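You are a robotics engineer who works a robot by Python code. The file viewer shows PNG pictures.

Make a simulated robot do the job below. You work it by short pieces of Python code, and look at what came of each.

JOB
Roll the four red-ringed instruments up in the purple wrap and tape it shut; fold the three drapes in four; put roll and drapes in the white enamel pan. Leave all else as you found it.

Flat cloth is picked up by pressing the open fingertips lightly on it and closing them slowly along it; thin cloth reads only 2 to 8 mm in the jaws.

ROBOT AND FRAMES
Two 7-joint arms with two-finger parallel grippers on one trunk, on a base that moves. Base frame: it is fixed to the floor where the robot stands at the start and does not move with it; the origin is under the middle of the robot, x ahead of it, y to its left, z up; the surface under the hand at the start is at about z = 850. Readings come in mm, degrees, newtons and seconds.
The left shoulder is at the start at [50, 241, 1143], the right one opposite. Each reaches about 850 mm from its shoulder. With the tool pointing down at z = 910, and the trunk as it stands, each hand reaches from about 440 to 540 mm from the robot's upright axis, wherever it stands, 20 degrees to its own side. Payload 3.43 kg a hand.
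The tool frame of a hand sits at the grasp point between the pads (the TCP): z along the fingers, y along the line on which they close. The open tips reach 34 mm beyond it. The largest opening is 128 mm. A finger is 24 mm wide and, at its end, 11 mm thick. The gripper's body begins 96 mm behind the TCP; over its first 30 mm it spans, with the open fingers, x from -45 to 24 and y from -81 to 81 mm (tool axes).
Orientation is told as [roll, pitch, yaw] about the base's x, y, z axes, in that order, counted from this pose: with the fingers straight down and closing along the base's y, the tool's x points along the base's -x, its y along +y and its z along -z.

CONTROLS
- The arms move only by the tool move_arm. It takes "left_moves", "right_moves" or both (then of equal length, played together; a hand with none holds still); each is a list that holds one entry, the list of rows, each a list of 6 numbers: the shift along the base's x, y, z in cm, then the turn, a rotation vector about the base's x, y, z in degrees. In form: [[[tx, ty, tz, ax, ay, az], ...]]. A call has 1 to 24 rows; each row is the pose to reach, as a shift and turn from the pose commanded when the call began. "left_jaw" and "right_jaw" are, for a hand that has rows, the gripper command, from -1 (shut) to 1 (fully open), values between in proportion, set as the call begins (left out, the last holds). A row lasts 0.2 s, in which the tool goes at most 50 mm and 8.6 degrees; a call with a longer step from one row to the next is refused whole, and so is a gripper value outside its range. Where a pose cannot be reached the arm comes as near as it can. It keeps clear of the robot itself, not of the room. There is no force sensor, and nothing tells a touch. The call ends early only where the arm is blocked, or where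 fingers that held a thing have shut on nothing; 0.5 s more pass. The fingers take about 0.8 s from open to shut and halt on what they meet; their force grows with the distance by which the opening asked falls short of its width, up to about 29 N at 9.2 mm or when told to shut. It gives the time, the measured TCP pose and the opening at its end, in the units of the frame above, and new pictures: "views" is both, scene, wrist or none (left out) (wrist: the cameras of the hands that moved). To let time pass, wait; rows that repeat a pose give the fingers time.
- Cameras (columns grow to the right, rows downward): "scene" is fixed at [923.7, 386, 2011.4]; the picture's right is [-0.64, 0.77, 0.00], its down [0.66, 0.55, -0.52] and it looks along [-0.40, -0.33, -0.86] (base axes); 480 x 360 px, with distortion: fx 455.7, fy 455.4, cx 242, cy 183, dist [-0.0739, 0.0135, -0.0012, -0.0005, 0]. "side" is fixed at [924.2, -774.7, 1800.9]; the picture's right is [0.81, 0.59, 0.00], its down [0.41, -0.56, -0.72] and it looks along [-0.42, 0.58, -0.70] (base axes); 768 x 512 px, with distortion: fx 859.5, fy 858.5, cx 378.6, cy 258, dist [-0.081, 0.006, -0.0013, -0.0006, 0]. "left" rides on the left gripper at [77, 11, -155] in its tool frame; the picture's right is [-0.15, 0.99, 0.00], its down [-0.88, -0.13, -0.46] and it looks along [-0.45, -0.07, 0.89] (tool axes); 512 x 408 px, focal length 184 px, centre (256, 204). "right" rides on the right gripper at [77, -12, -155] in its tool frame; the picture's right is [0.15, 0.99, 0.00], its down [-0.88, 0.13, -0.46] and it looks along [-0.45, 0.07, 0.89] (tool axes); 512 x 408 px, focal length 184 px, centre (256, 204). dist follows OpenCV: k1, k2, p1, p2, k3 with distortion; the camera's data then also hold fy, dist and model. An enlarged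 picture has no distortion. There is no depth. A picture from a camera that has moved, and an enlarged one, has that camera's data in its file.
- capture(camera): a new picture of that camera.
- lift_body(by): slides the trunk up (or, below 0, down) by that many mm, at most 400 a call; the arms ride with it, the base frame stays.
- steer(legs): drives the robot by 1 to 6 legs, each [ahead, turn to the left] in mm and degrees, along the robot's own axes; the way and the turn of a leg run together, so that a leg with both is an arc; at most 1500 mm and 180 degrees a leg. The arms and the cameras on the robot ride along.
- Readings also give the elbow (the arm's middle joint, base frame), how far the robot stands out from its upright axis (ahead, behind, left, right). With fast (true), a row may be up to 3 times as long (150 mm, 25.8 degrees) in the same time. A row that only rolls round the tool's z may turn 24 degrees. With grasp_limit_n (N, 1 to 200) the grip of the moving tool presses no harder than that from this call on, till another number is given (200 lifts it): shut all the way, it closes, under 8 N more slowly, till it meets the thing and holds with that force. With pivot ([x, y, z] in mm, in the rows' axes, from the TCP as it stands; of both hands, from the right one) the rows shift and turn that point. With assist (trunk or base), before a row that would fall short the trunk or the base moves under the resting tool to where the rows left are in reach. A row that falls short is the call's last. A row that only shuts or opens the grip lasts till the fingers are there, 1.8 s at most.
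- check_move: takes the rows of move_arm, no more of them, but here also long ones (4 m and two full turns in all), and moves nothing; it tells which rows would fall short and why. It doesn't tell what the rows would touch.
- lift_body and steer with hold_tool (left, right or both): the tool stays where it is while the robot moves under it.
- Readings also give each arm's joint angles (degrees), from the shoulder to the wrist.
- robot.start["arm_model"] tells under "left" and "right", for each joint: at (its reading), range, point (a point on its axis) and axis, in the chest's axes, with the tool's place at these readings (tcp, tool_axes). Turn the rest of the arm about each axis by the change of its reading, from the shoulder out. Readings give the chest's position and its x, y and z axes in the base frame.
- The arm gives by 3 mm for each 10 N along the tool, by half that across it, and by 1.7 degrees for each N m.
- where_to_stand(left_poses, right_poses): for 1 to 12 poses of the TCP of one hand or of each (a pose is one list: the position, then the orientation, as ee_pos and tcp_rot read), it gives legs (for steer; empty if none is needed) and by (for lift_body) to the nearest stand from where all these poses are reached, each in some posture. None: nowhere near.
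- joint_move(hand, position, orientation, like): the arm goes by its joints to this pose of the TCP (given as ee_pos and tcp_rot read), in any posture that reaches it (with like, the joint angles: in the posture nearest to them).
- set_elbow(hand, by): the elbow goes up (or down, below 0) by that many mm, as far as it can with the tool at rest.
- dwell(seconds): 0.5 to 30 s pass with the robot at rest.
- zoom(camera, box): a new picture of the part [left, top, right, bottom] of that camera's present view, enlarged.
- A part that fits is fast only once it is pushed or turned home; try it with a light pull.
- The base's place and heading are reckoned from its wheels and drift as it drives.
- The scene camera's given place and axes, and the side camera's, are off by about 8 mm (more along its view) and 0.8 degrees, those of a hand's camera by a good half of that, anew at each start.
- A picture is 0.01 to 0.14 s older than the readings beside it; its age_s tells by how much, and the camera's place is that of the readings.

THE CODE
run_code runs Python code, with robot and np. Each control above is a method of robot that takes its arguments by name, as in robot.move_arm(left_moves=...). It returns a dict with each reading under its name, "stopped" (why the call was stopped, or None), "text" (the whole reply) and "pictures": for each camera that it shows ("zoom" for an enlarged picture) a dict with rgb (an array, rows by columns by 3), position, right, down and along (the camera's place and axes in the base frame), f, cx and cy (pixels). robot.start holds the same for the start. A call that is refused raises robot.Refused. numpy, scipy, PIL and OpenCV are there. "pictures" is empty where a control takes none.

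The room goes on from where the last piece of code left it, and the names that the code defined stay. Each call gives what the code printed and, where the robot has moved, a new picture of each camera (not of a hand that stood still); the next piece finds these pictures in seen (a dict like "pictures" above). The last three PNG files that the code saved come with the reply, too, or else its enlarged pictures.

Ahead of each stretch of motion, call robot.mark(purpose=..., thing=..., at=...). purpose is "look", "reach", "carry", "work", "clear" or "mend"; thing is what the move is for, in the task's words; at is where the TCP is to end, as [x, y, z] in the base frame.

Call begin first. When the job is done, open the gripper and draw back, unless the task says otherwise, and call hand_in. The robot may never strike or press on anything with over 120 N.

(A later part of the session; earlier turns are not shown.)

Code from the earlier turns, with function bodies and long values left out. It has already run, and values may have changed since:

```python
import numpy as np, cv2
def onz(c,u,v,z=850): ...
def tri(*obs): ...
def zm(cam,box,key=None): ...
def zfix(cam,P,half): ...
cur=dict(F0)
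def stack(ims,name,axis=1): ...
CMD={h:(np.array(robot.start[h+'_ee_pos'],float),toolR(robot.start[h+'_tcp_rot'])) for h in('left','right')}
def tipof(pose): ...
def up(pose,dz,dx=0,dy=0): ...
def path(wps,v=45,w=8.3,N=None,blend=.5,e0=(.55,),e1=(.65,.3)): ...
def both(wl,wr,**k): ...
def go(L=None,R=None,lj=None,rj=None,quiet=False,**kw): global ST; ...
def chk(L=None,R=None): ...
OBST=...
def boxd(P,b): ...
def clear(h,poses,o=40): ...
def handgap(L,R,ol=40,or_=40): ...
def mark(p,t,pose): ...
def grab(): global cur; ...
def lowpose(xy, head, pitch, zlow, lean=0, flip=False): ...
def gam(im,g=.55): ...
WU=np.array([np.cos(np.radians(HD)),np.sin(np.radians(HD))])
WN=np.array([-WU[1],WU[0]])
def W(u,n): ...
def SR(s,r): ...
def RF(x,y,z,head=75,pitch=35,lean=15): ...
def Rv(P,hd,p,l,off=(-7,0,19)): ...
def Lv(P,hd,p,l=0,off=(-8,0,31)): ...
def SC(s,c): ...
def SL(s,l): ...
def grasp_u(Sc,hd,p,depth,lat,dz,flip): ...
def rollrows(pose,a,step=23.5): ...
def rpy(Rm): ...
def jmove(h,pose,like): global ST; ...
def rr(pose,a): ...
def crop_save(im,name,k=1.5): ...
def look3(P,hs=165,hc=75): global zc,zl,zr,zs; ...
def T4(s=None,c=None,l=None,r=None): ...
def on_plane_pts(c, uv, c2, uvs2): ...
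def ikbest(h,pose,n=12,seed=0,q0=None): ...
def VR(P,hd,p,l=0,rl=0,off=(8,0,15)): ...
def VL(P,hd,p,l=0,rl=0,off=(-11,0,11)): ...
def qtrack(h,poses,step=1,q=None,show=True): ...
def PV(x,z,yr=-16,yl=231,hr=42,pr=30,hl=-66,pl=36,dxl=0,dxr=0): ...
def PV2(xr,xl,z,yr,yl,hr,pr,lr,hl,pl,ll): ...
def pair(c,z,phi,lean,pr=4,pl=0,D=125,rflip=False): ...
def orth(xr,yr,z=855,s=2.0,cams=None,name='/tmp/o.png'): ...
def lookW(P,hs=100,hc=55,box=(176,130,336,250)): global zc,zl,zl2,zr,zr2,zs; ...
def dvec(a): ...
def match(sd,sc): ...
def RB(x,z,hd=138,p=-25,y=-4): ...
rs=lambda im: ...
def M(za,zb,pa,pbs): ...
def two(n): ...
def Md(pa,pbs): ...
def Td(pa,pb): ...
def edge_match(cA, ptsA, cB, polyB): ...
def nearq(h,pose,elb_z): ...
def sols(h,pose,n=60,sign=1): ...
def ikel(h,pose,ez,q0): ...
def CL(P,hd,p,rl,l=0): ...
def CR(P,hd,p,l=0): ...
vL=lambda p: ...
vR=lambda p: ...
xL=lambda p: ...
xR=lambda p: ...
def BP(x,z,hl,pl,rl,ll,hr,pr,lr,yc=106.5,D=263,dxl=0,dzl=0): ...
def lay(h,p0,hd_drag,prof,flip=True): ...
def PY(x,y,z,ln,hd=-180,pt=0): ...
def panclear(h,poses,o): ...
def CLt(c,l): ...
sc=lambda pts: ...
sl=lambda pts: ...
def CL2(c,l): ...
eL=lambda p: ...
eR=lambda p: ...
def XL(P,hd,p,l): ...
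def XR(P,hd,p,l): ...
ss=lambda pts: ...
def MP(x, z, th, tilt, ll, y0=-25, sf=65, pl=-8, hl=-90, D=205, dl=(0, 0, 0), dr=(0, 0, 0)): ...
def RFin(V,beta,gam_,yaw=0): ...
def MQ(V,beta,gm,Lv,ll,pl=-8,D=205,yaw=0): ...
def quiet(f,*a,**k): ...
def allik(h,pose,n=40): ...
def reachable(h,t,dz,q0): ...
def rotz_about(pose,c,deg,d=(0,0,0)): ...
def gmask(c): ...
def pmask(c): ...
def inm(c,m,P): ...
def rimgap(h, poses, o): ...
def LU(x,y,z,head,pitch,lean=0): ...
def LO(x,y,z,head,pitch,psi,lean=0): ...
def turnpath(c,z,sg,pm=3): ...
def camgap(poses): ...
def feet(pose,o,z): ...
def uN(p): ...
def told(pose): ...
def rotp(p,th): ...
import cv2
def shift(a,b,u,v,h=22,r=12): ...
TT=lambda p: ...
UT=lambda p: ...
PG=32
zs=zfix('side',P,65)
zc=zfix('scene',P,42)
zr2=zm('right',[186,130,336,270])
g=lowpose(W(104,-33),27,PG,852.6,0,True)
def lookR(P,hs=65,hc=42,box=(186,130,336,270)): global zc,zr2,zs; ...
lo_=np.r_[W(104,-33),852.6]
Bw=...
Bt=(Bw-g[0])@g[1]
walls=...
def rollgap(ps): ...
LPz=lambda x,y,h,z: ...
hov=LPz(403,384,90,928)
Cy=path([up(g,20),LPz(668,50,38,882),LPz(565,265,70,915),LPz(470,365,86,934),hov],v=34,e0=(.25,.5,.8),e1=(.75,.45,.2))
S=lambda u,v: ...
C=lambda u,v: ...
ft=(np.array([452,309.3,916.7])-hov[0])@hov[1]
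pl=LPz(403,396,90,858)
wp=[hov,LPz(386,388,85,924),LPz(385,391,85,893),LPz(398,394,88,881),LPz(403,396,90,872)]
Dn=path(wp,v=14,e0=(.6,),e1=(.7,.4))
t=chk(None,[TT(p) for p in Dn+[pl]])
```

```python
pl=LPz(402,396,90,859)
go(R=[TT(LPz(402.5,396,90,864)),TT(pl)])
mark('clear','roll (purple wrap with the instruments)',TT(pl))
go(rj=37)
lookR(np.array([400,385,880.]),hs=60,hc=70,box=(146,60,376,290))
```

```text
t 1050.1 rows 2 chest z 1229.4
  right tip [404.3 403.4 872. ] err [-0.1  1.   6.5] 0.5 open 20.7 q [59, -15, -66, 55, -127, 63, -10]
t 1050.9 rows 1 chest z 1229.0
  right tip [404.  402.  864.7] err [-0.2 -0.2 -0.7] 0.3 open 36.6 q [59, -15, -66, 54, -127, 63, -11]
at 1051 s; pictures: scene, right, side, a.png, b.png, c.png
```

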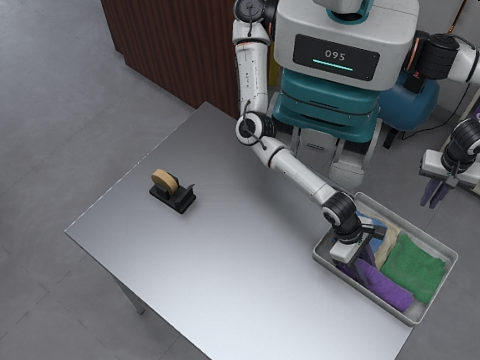

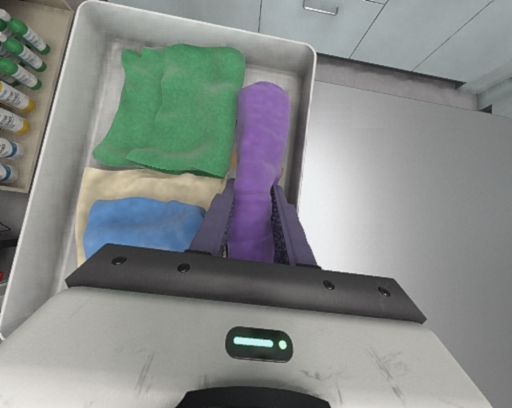

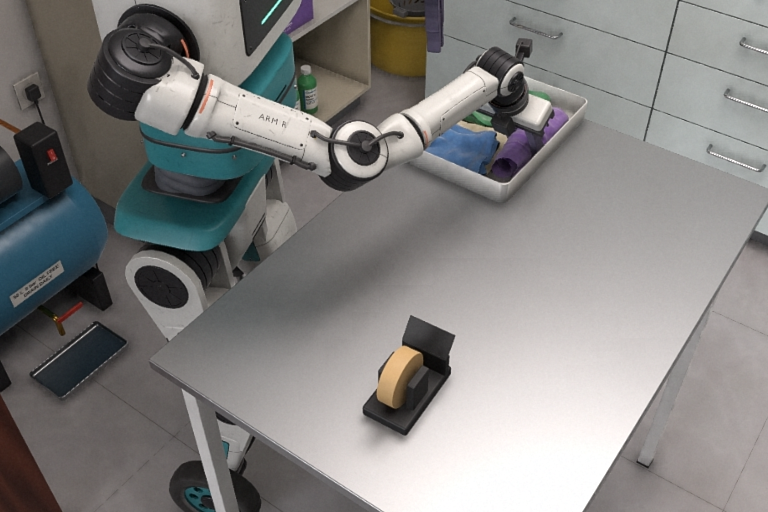

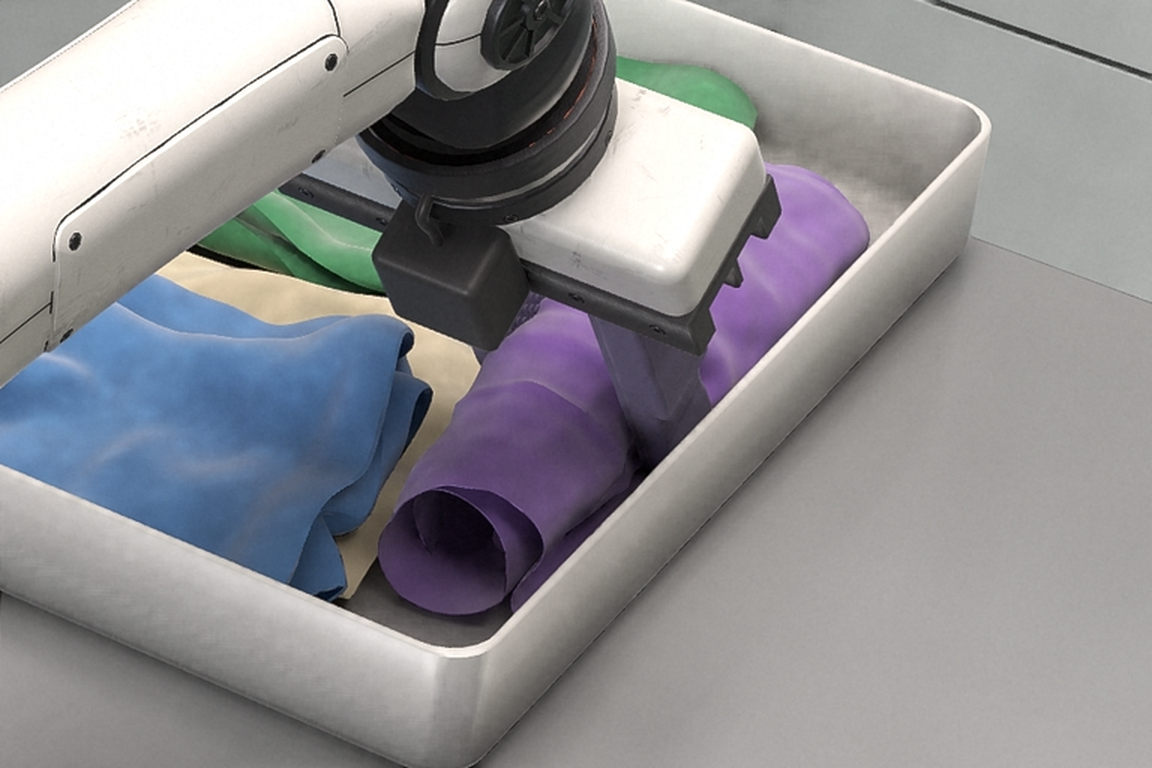

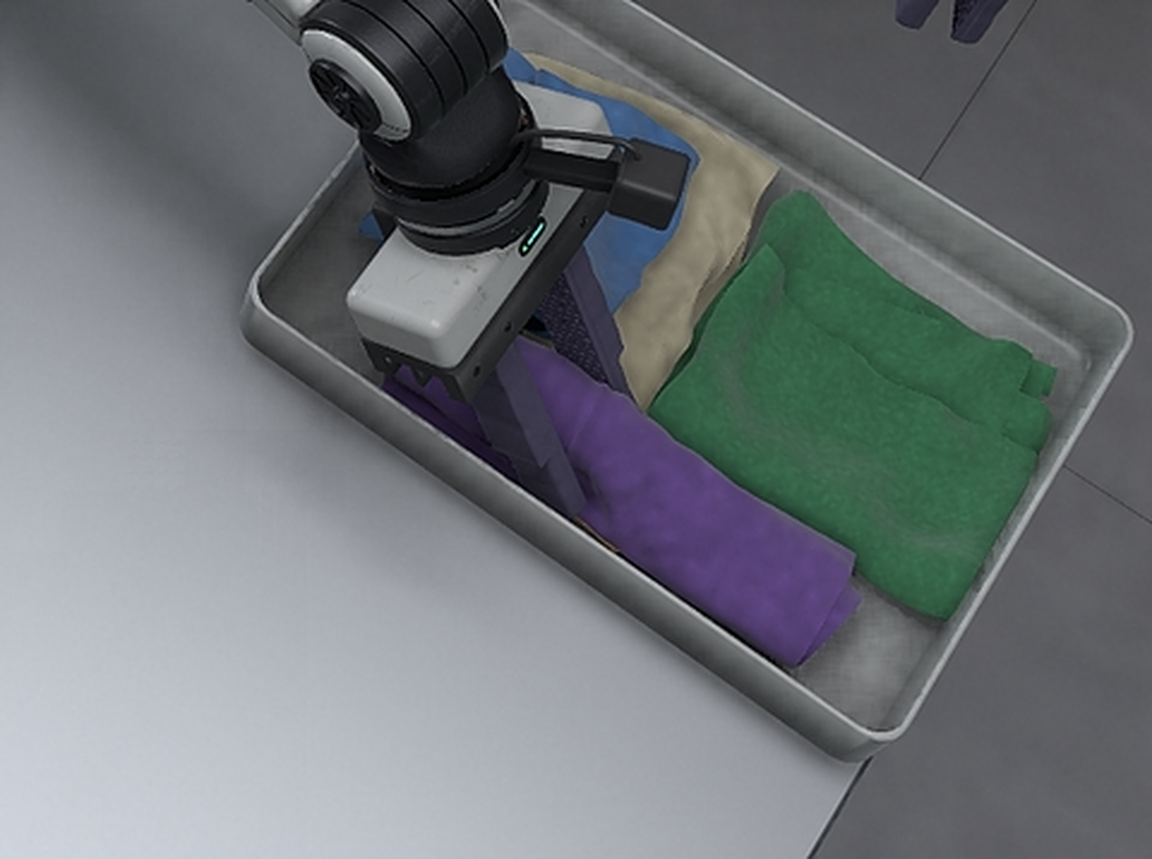

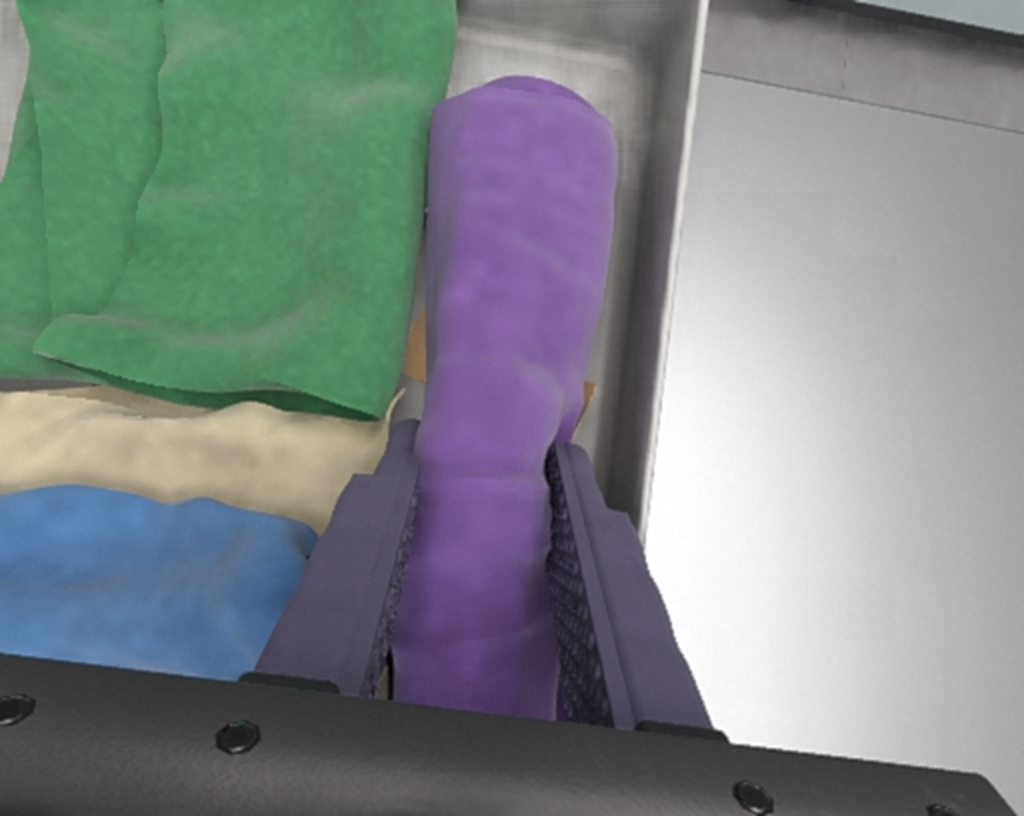

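```python
w=[LPz(400.5,393,90,867),LPz(399,387,90,881),LPz(399,378,90,901),LPz(400,370,90,921),LPz(401,366,90,930)]
mark('clear','roll (purple wrap with the instruments)',TT(w[-1]))
chk(None,[TT(p) for p in w])
go(R=[TT(p) for p in w],rj=45)
lookR(np.array([390,395,880.]),hs=65,hc=72,box=(126,70,376,290))
```

```text
chk 5 every row is in reach
t 1052.2 rows 5 chest z 1229.1
  right tip [403.1 371.2 936.9] err [ 0.1 -1.   0.5] 0.3 open 44.8 q [62, -8, -64, 70, -125, 73, -4]
at 1052 s; pictures: scene, right, side, a.png, b.png, c.png
```

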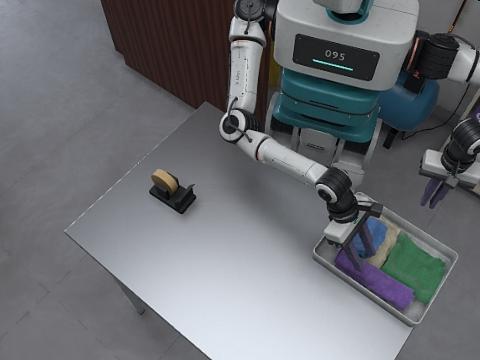

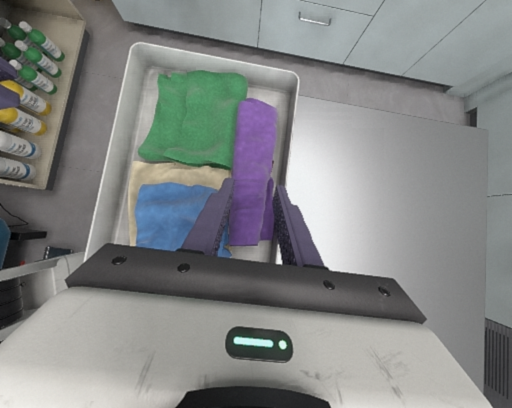

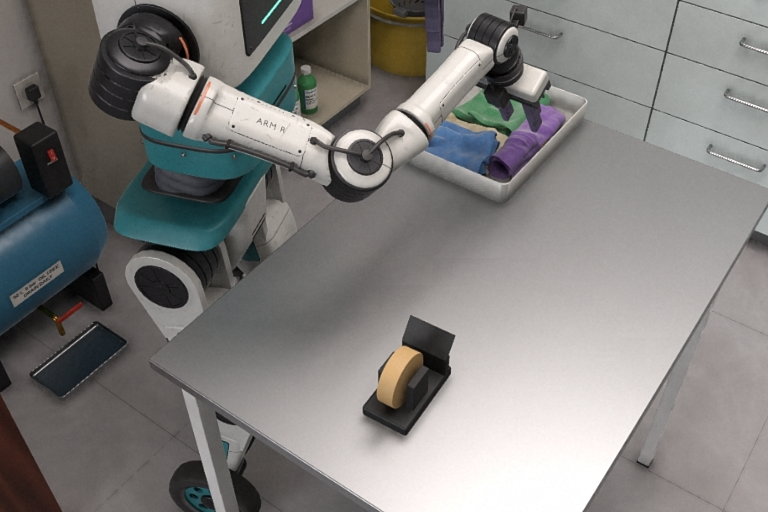

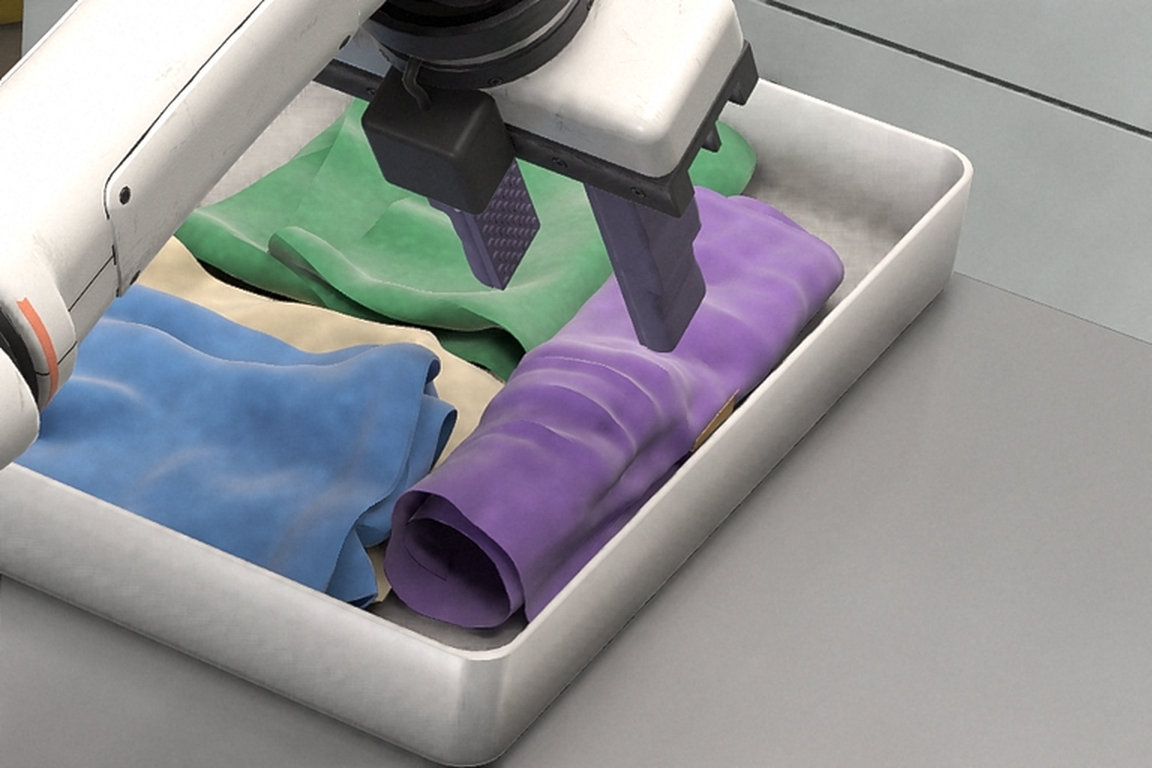

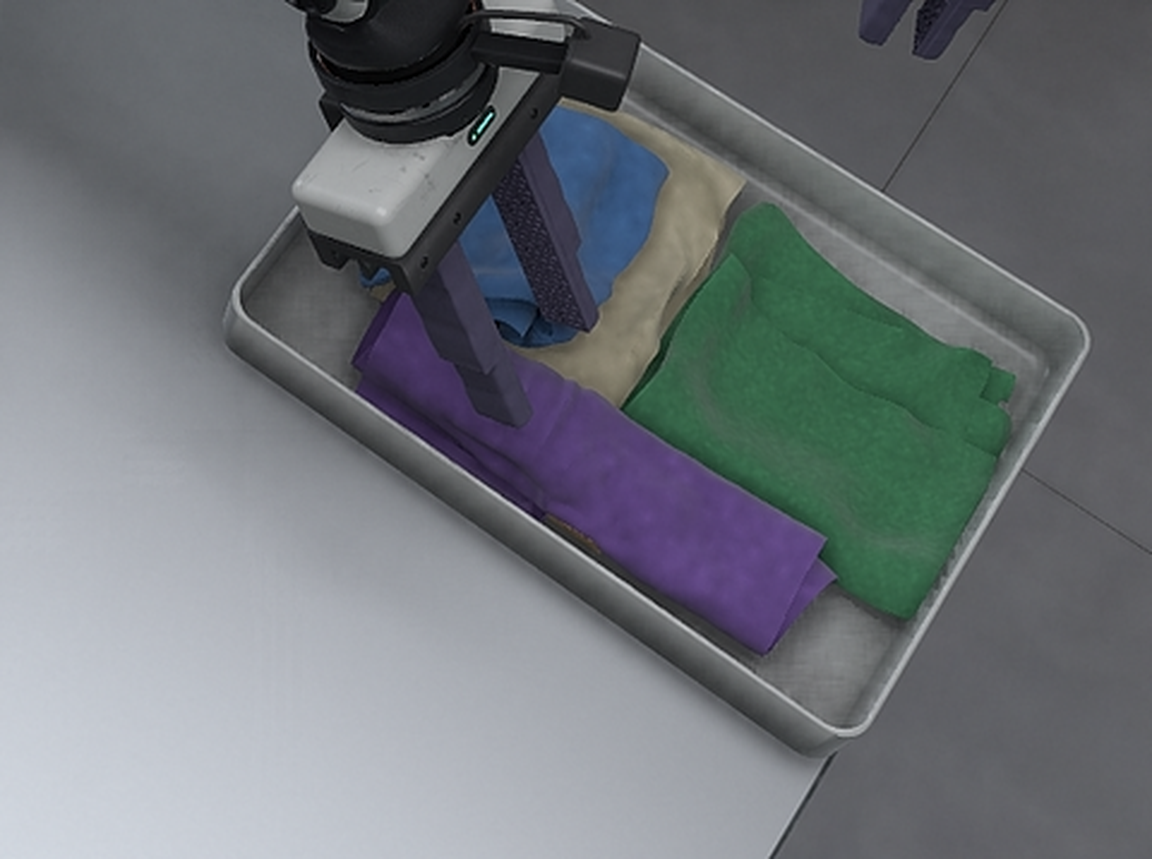

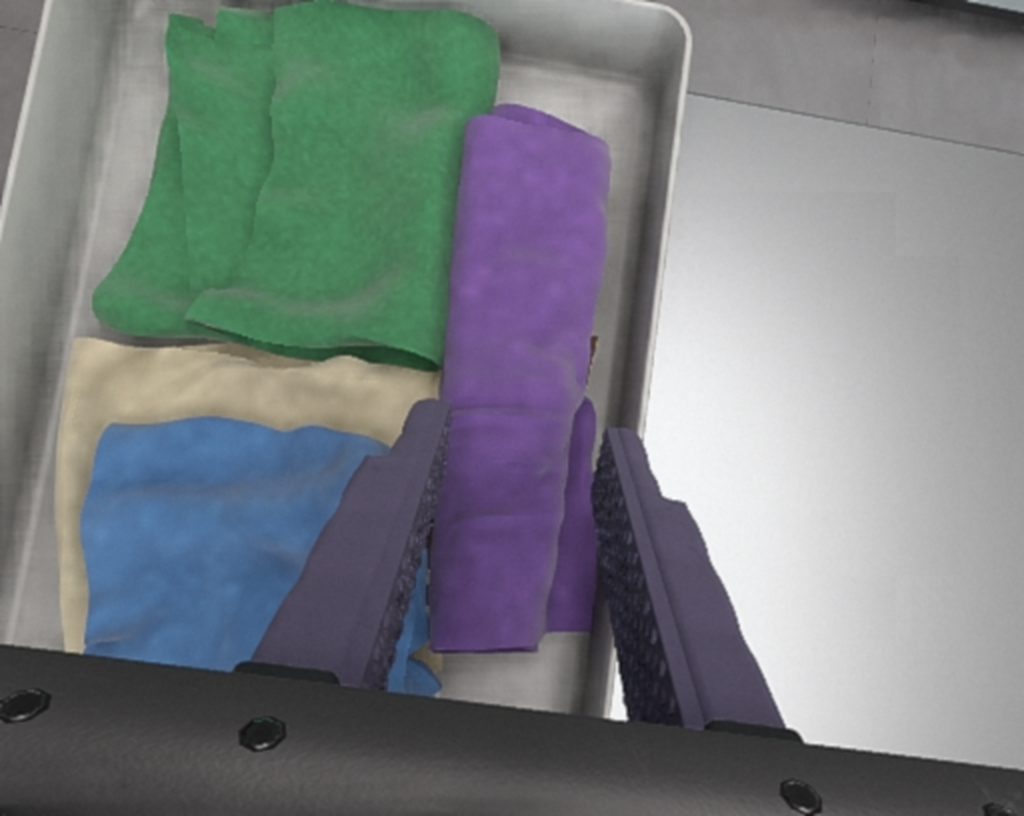

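```python
re_=RF(490,120,1040,60,28,0)
wl=[CMD['left'],up(CMD['left'],80,-10,10)]
wr=[CMD['right'],TT(LPz(420,320,86,985)),TT(re_)]
L,R=both(wl,wr,v=42)
handgap(L,R,128,128); clear('right',R,128)
t=chk(L,R)
if 'every row' in t:
    mark('clear','white enamel pan with roll and drapes',TT(re_))
    go(L,R,lj=128,rj=128,grasp_limit_n=200)
    grab(); P=np.array([335,398,875.]); zs=zfix('side',P,78); zc=zfix('scene',P,72)
    crop_save(zs['rgb'],'a.png',1.7); crop_save(gam(zc['rgb'],.85),'b.png',2.4)
    zl2=zm('left',[140,0,440,239]); crop_save(gam(zl2['rgb'],.85),'c.png',2.2)
```

```text
handgap (np.float64(103.2), 0, 'fing', 'fing')
right clear {}
chk 9 every row is in reach
t 1054.5 rows 9 chest z 1228.8
  left tip [ 179.5  427.1 1065.1] err [-0.2  0.1  0. ] 0.1 open 128.0 q [118, 86, -94, 132, -75, 103, 48]
  right tip [ 491.   116.9 1040.2] err [ 0.2 -0.3  0.2] 0.2 open 128.0 q [62, 26, -47, 112, -120, 101, 26]
at 1054 s; pictures: scene, right, left, side, a.png, b.png, c.png
```

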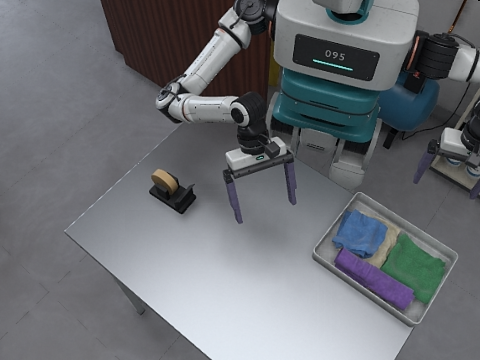

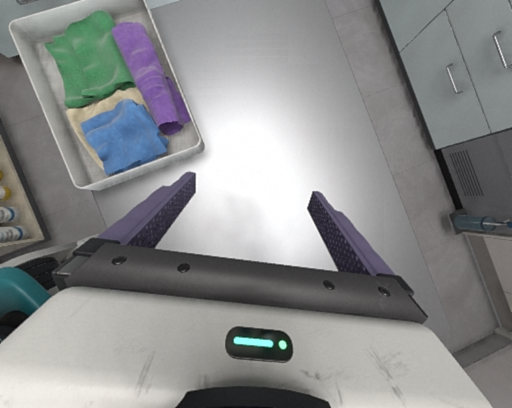

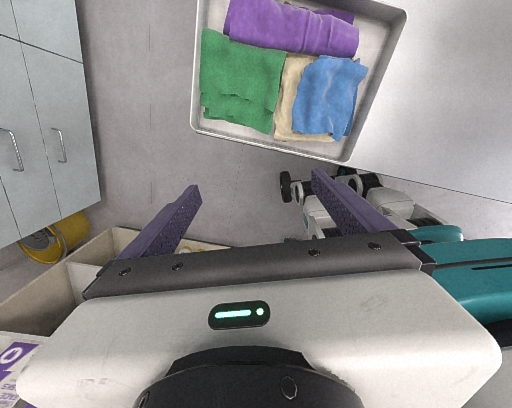

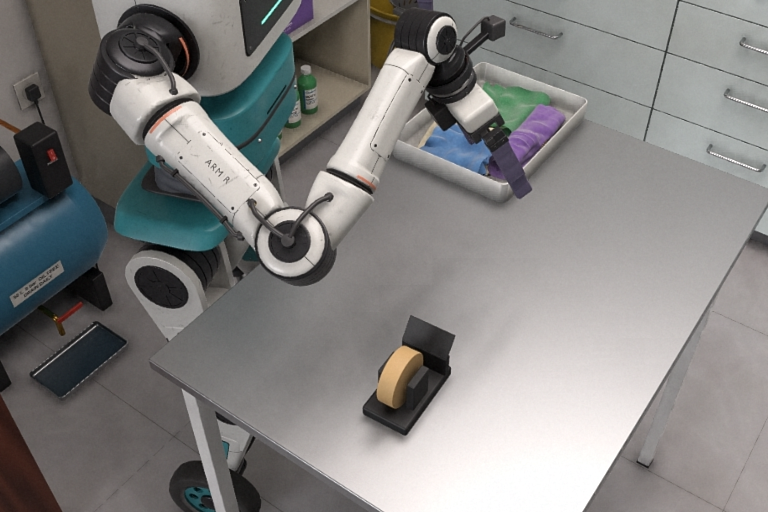

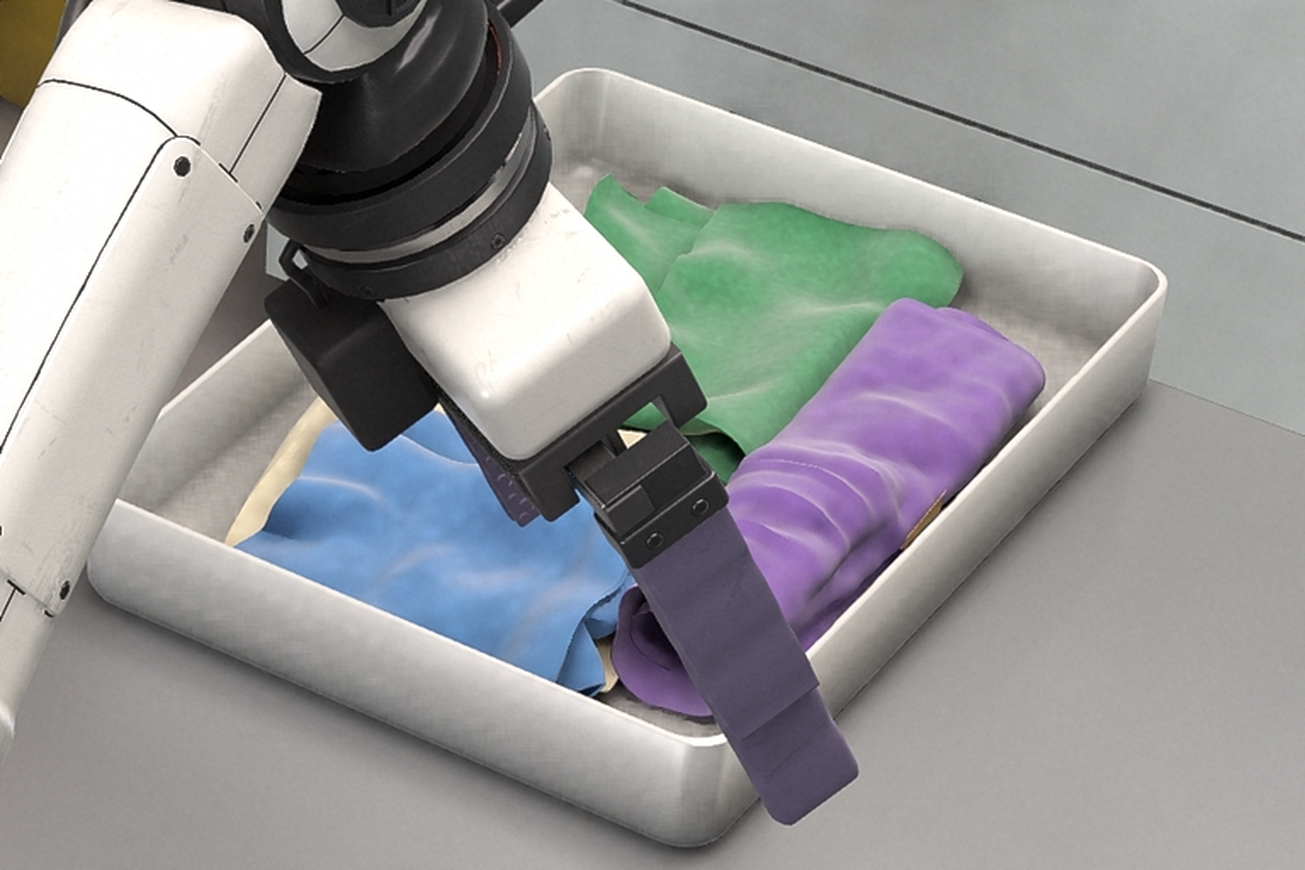

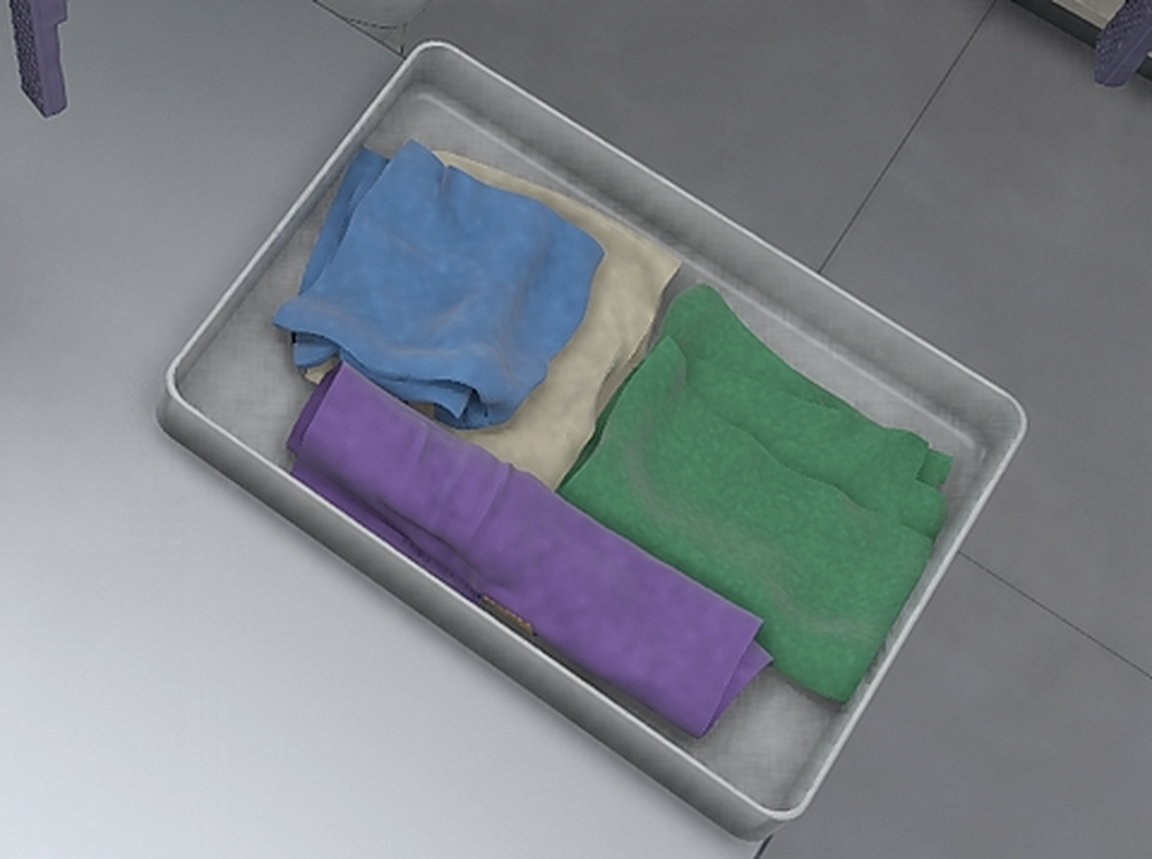

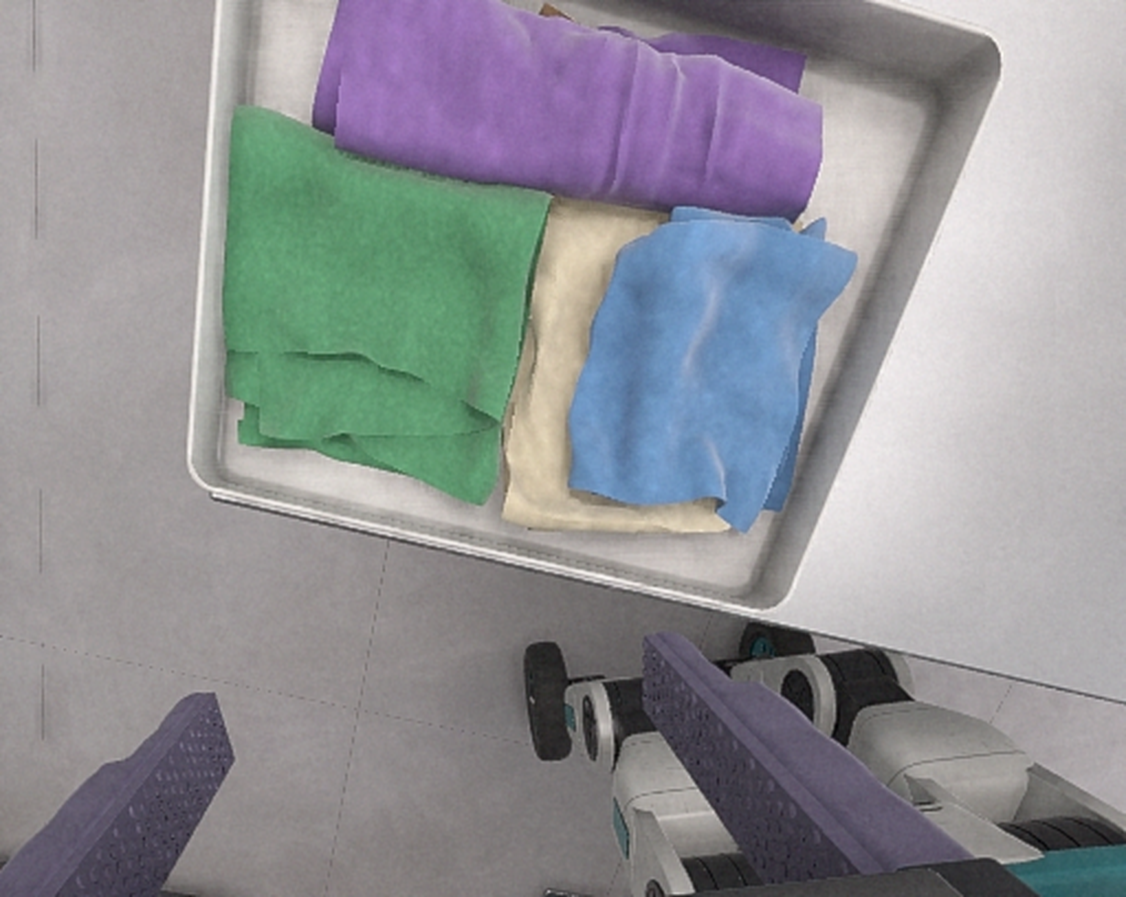

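```python
sp=robot.start['pictures']; print(list(sp))
grab()
stack([sp['side']['rgb'],cur['side']['rgb']],'a.png') if 'side' in sp else None
stack([cv2.resize(sp['scene']['rgb'],None,fx=1.6,fy=1.6),cv2.resize(cur['scene']['rgb'],None,fx=1.6,fy=1.6)],'b.png')
z=zm('right',[40,5,220,150]); crop_save(gam(z['rgb'],.7),'c.png',2.2)
for n,(u,v) in {'dispenser':(172,192),'pan corner':(318,256),'pan far corner':(452,258)}.items():
    try: print(n,shift(sp['scene']['rgb'],cur['scene']['rgb'],u,v,14,8).round(2),'px')
    except Exception as e: print(n,e)
```

```text
['scene', 'right', 'left', 'side']
dispenser [ 0.04 -0.03] px
pan corner [-0.01 -0.08] px
pan far corner [ 0.1  -0.17] px
at 1054 s; pictures: a.png, b.png, c.png
```

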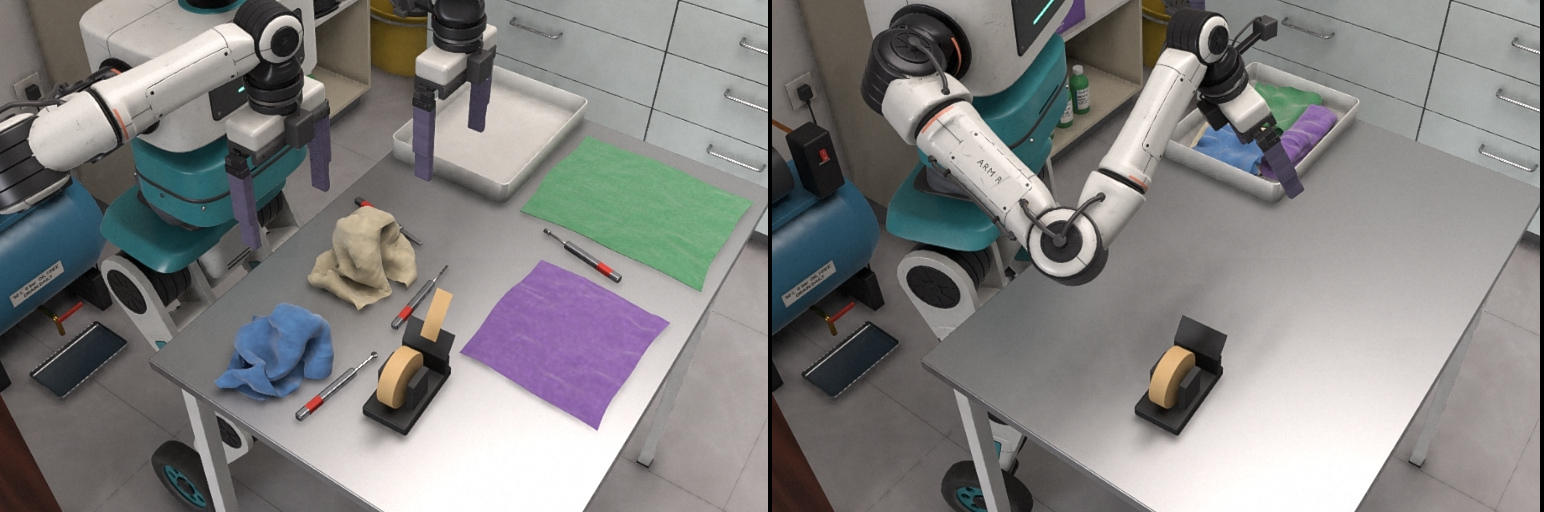

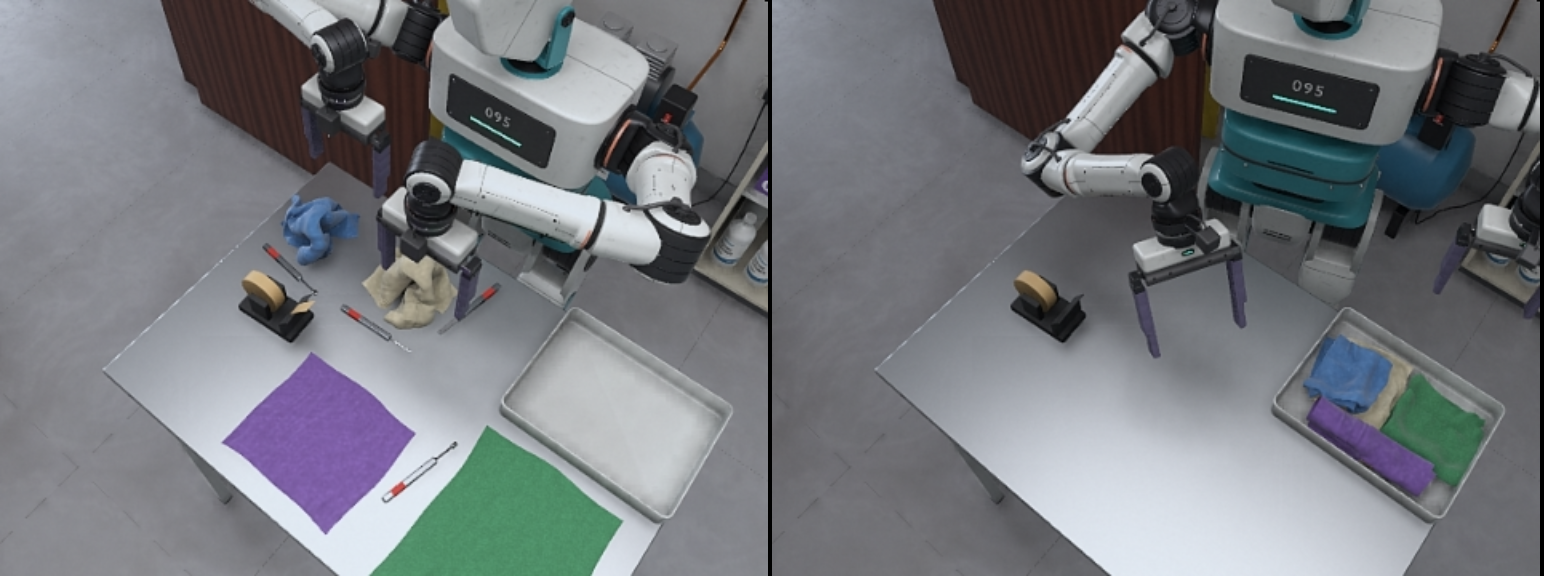

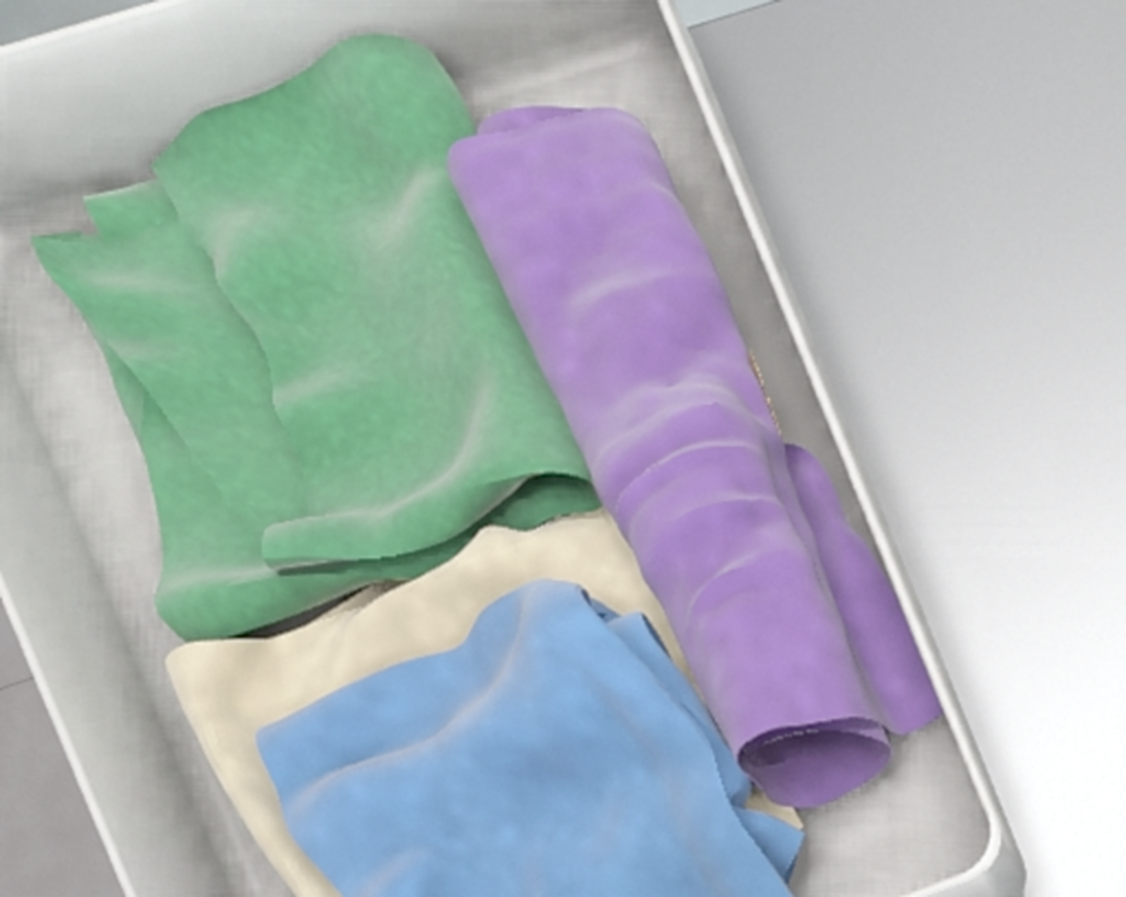

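Request:
hand_in()

```text
Handed in.
```

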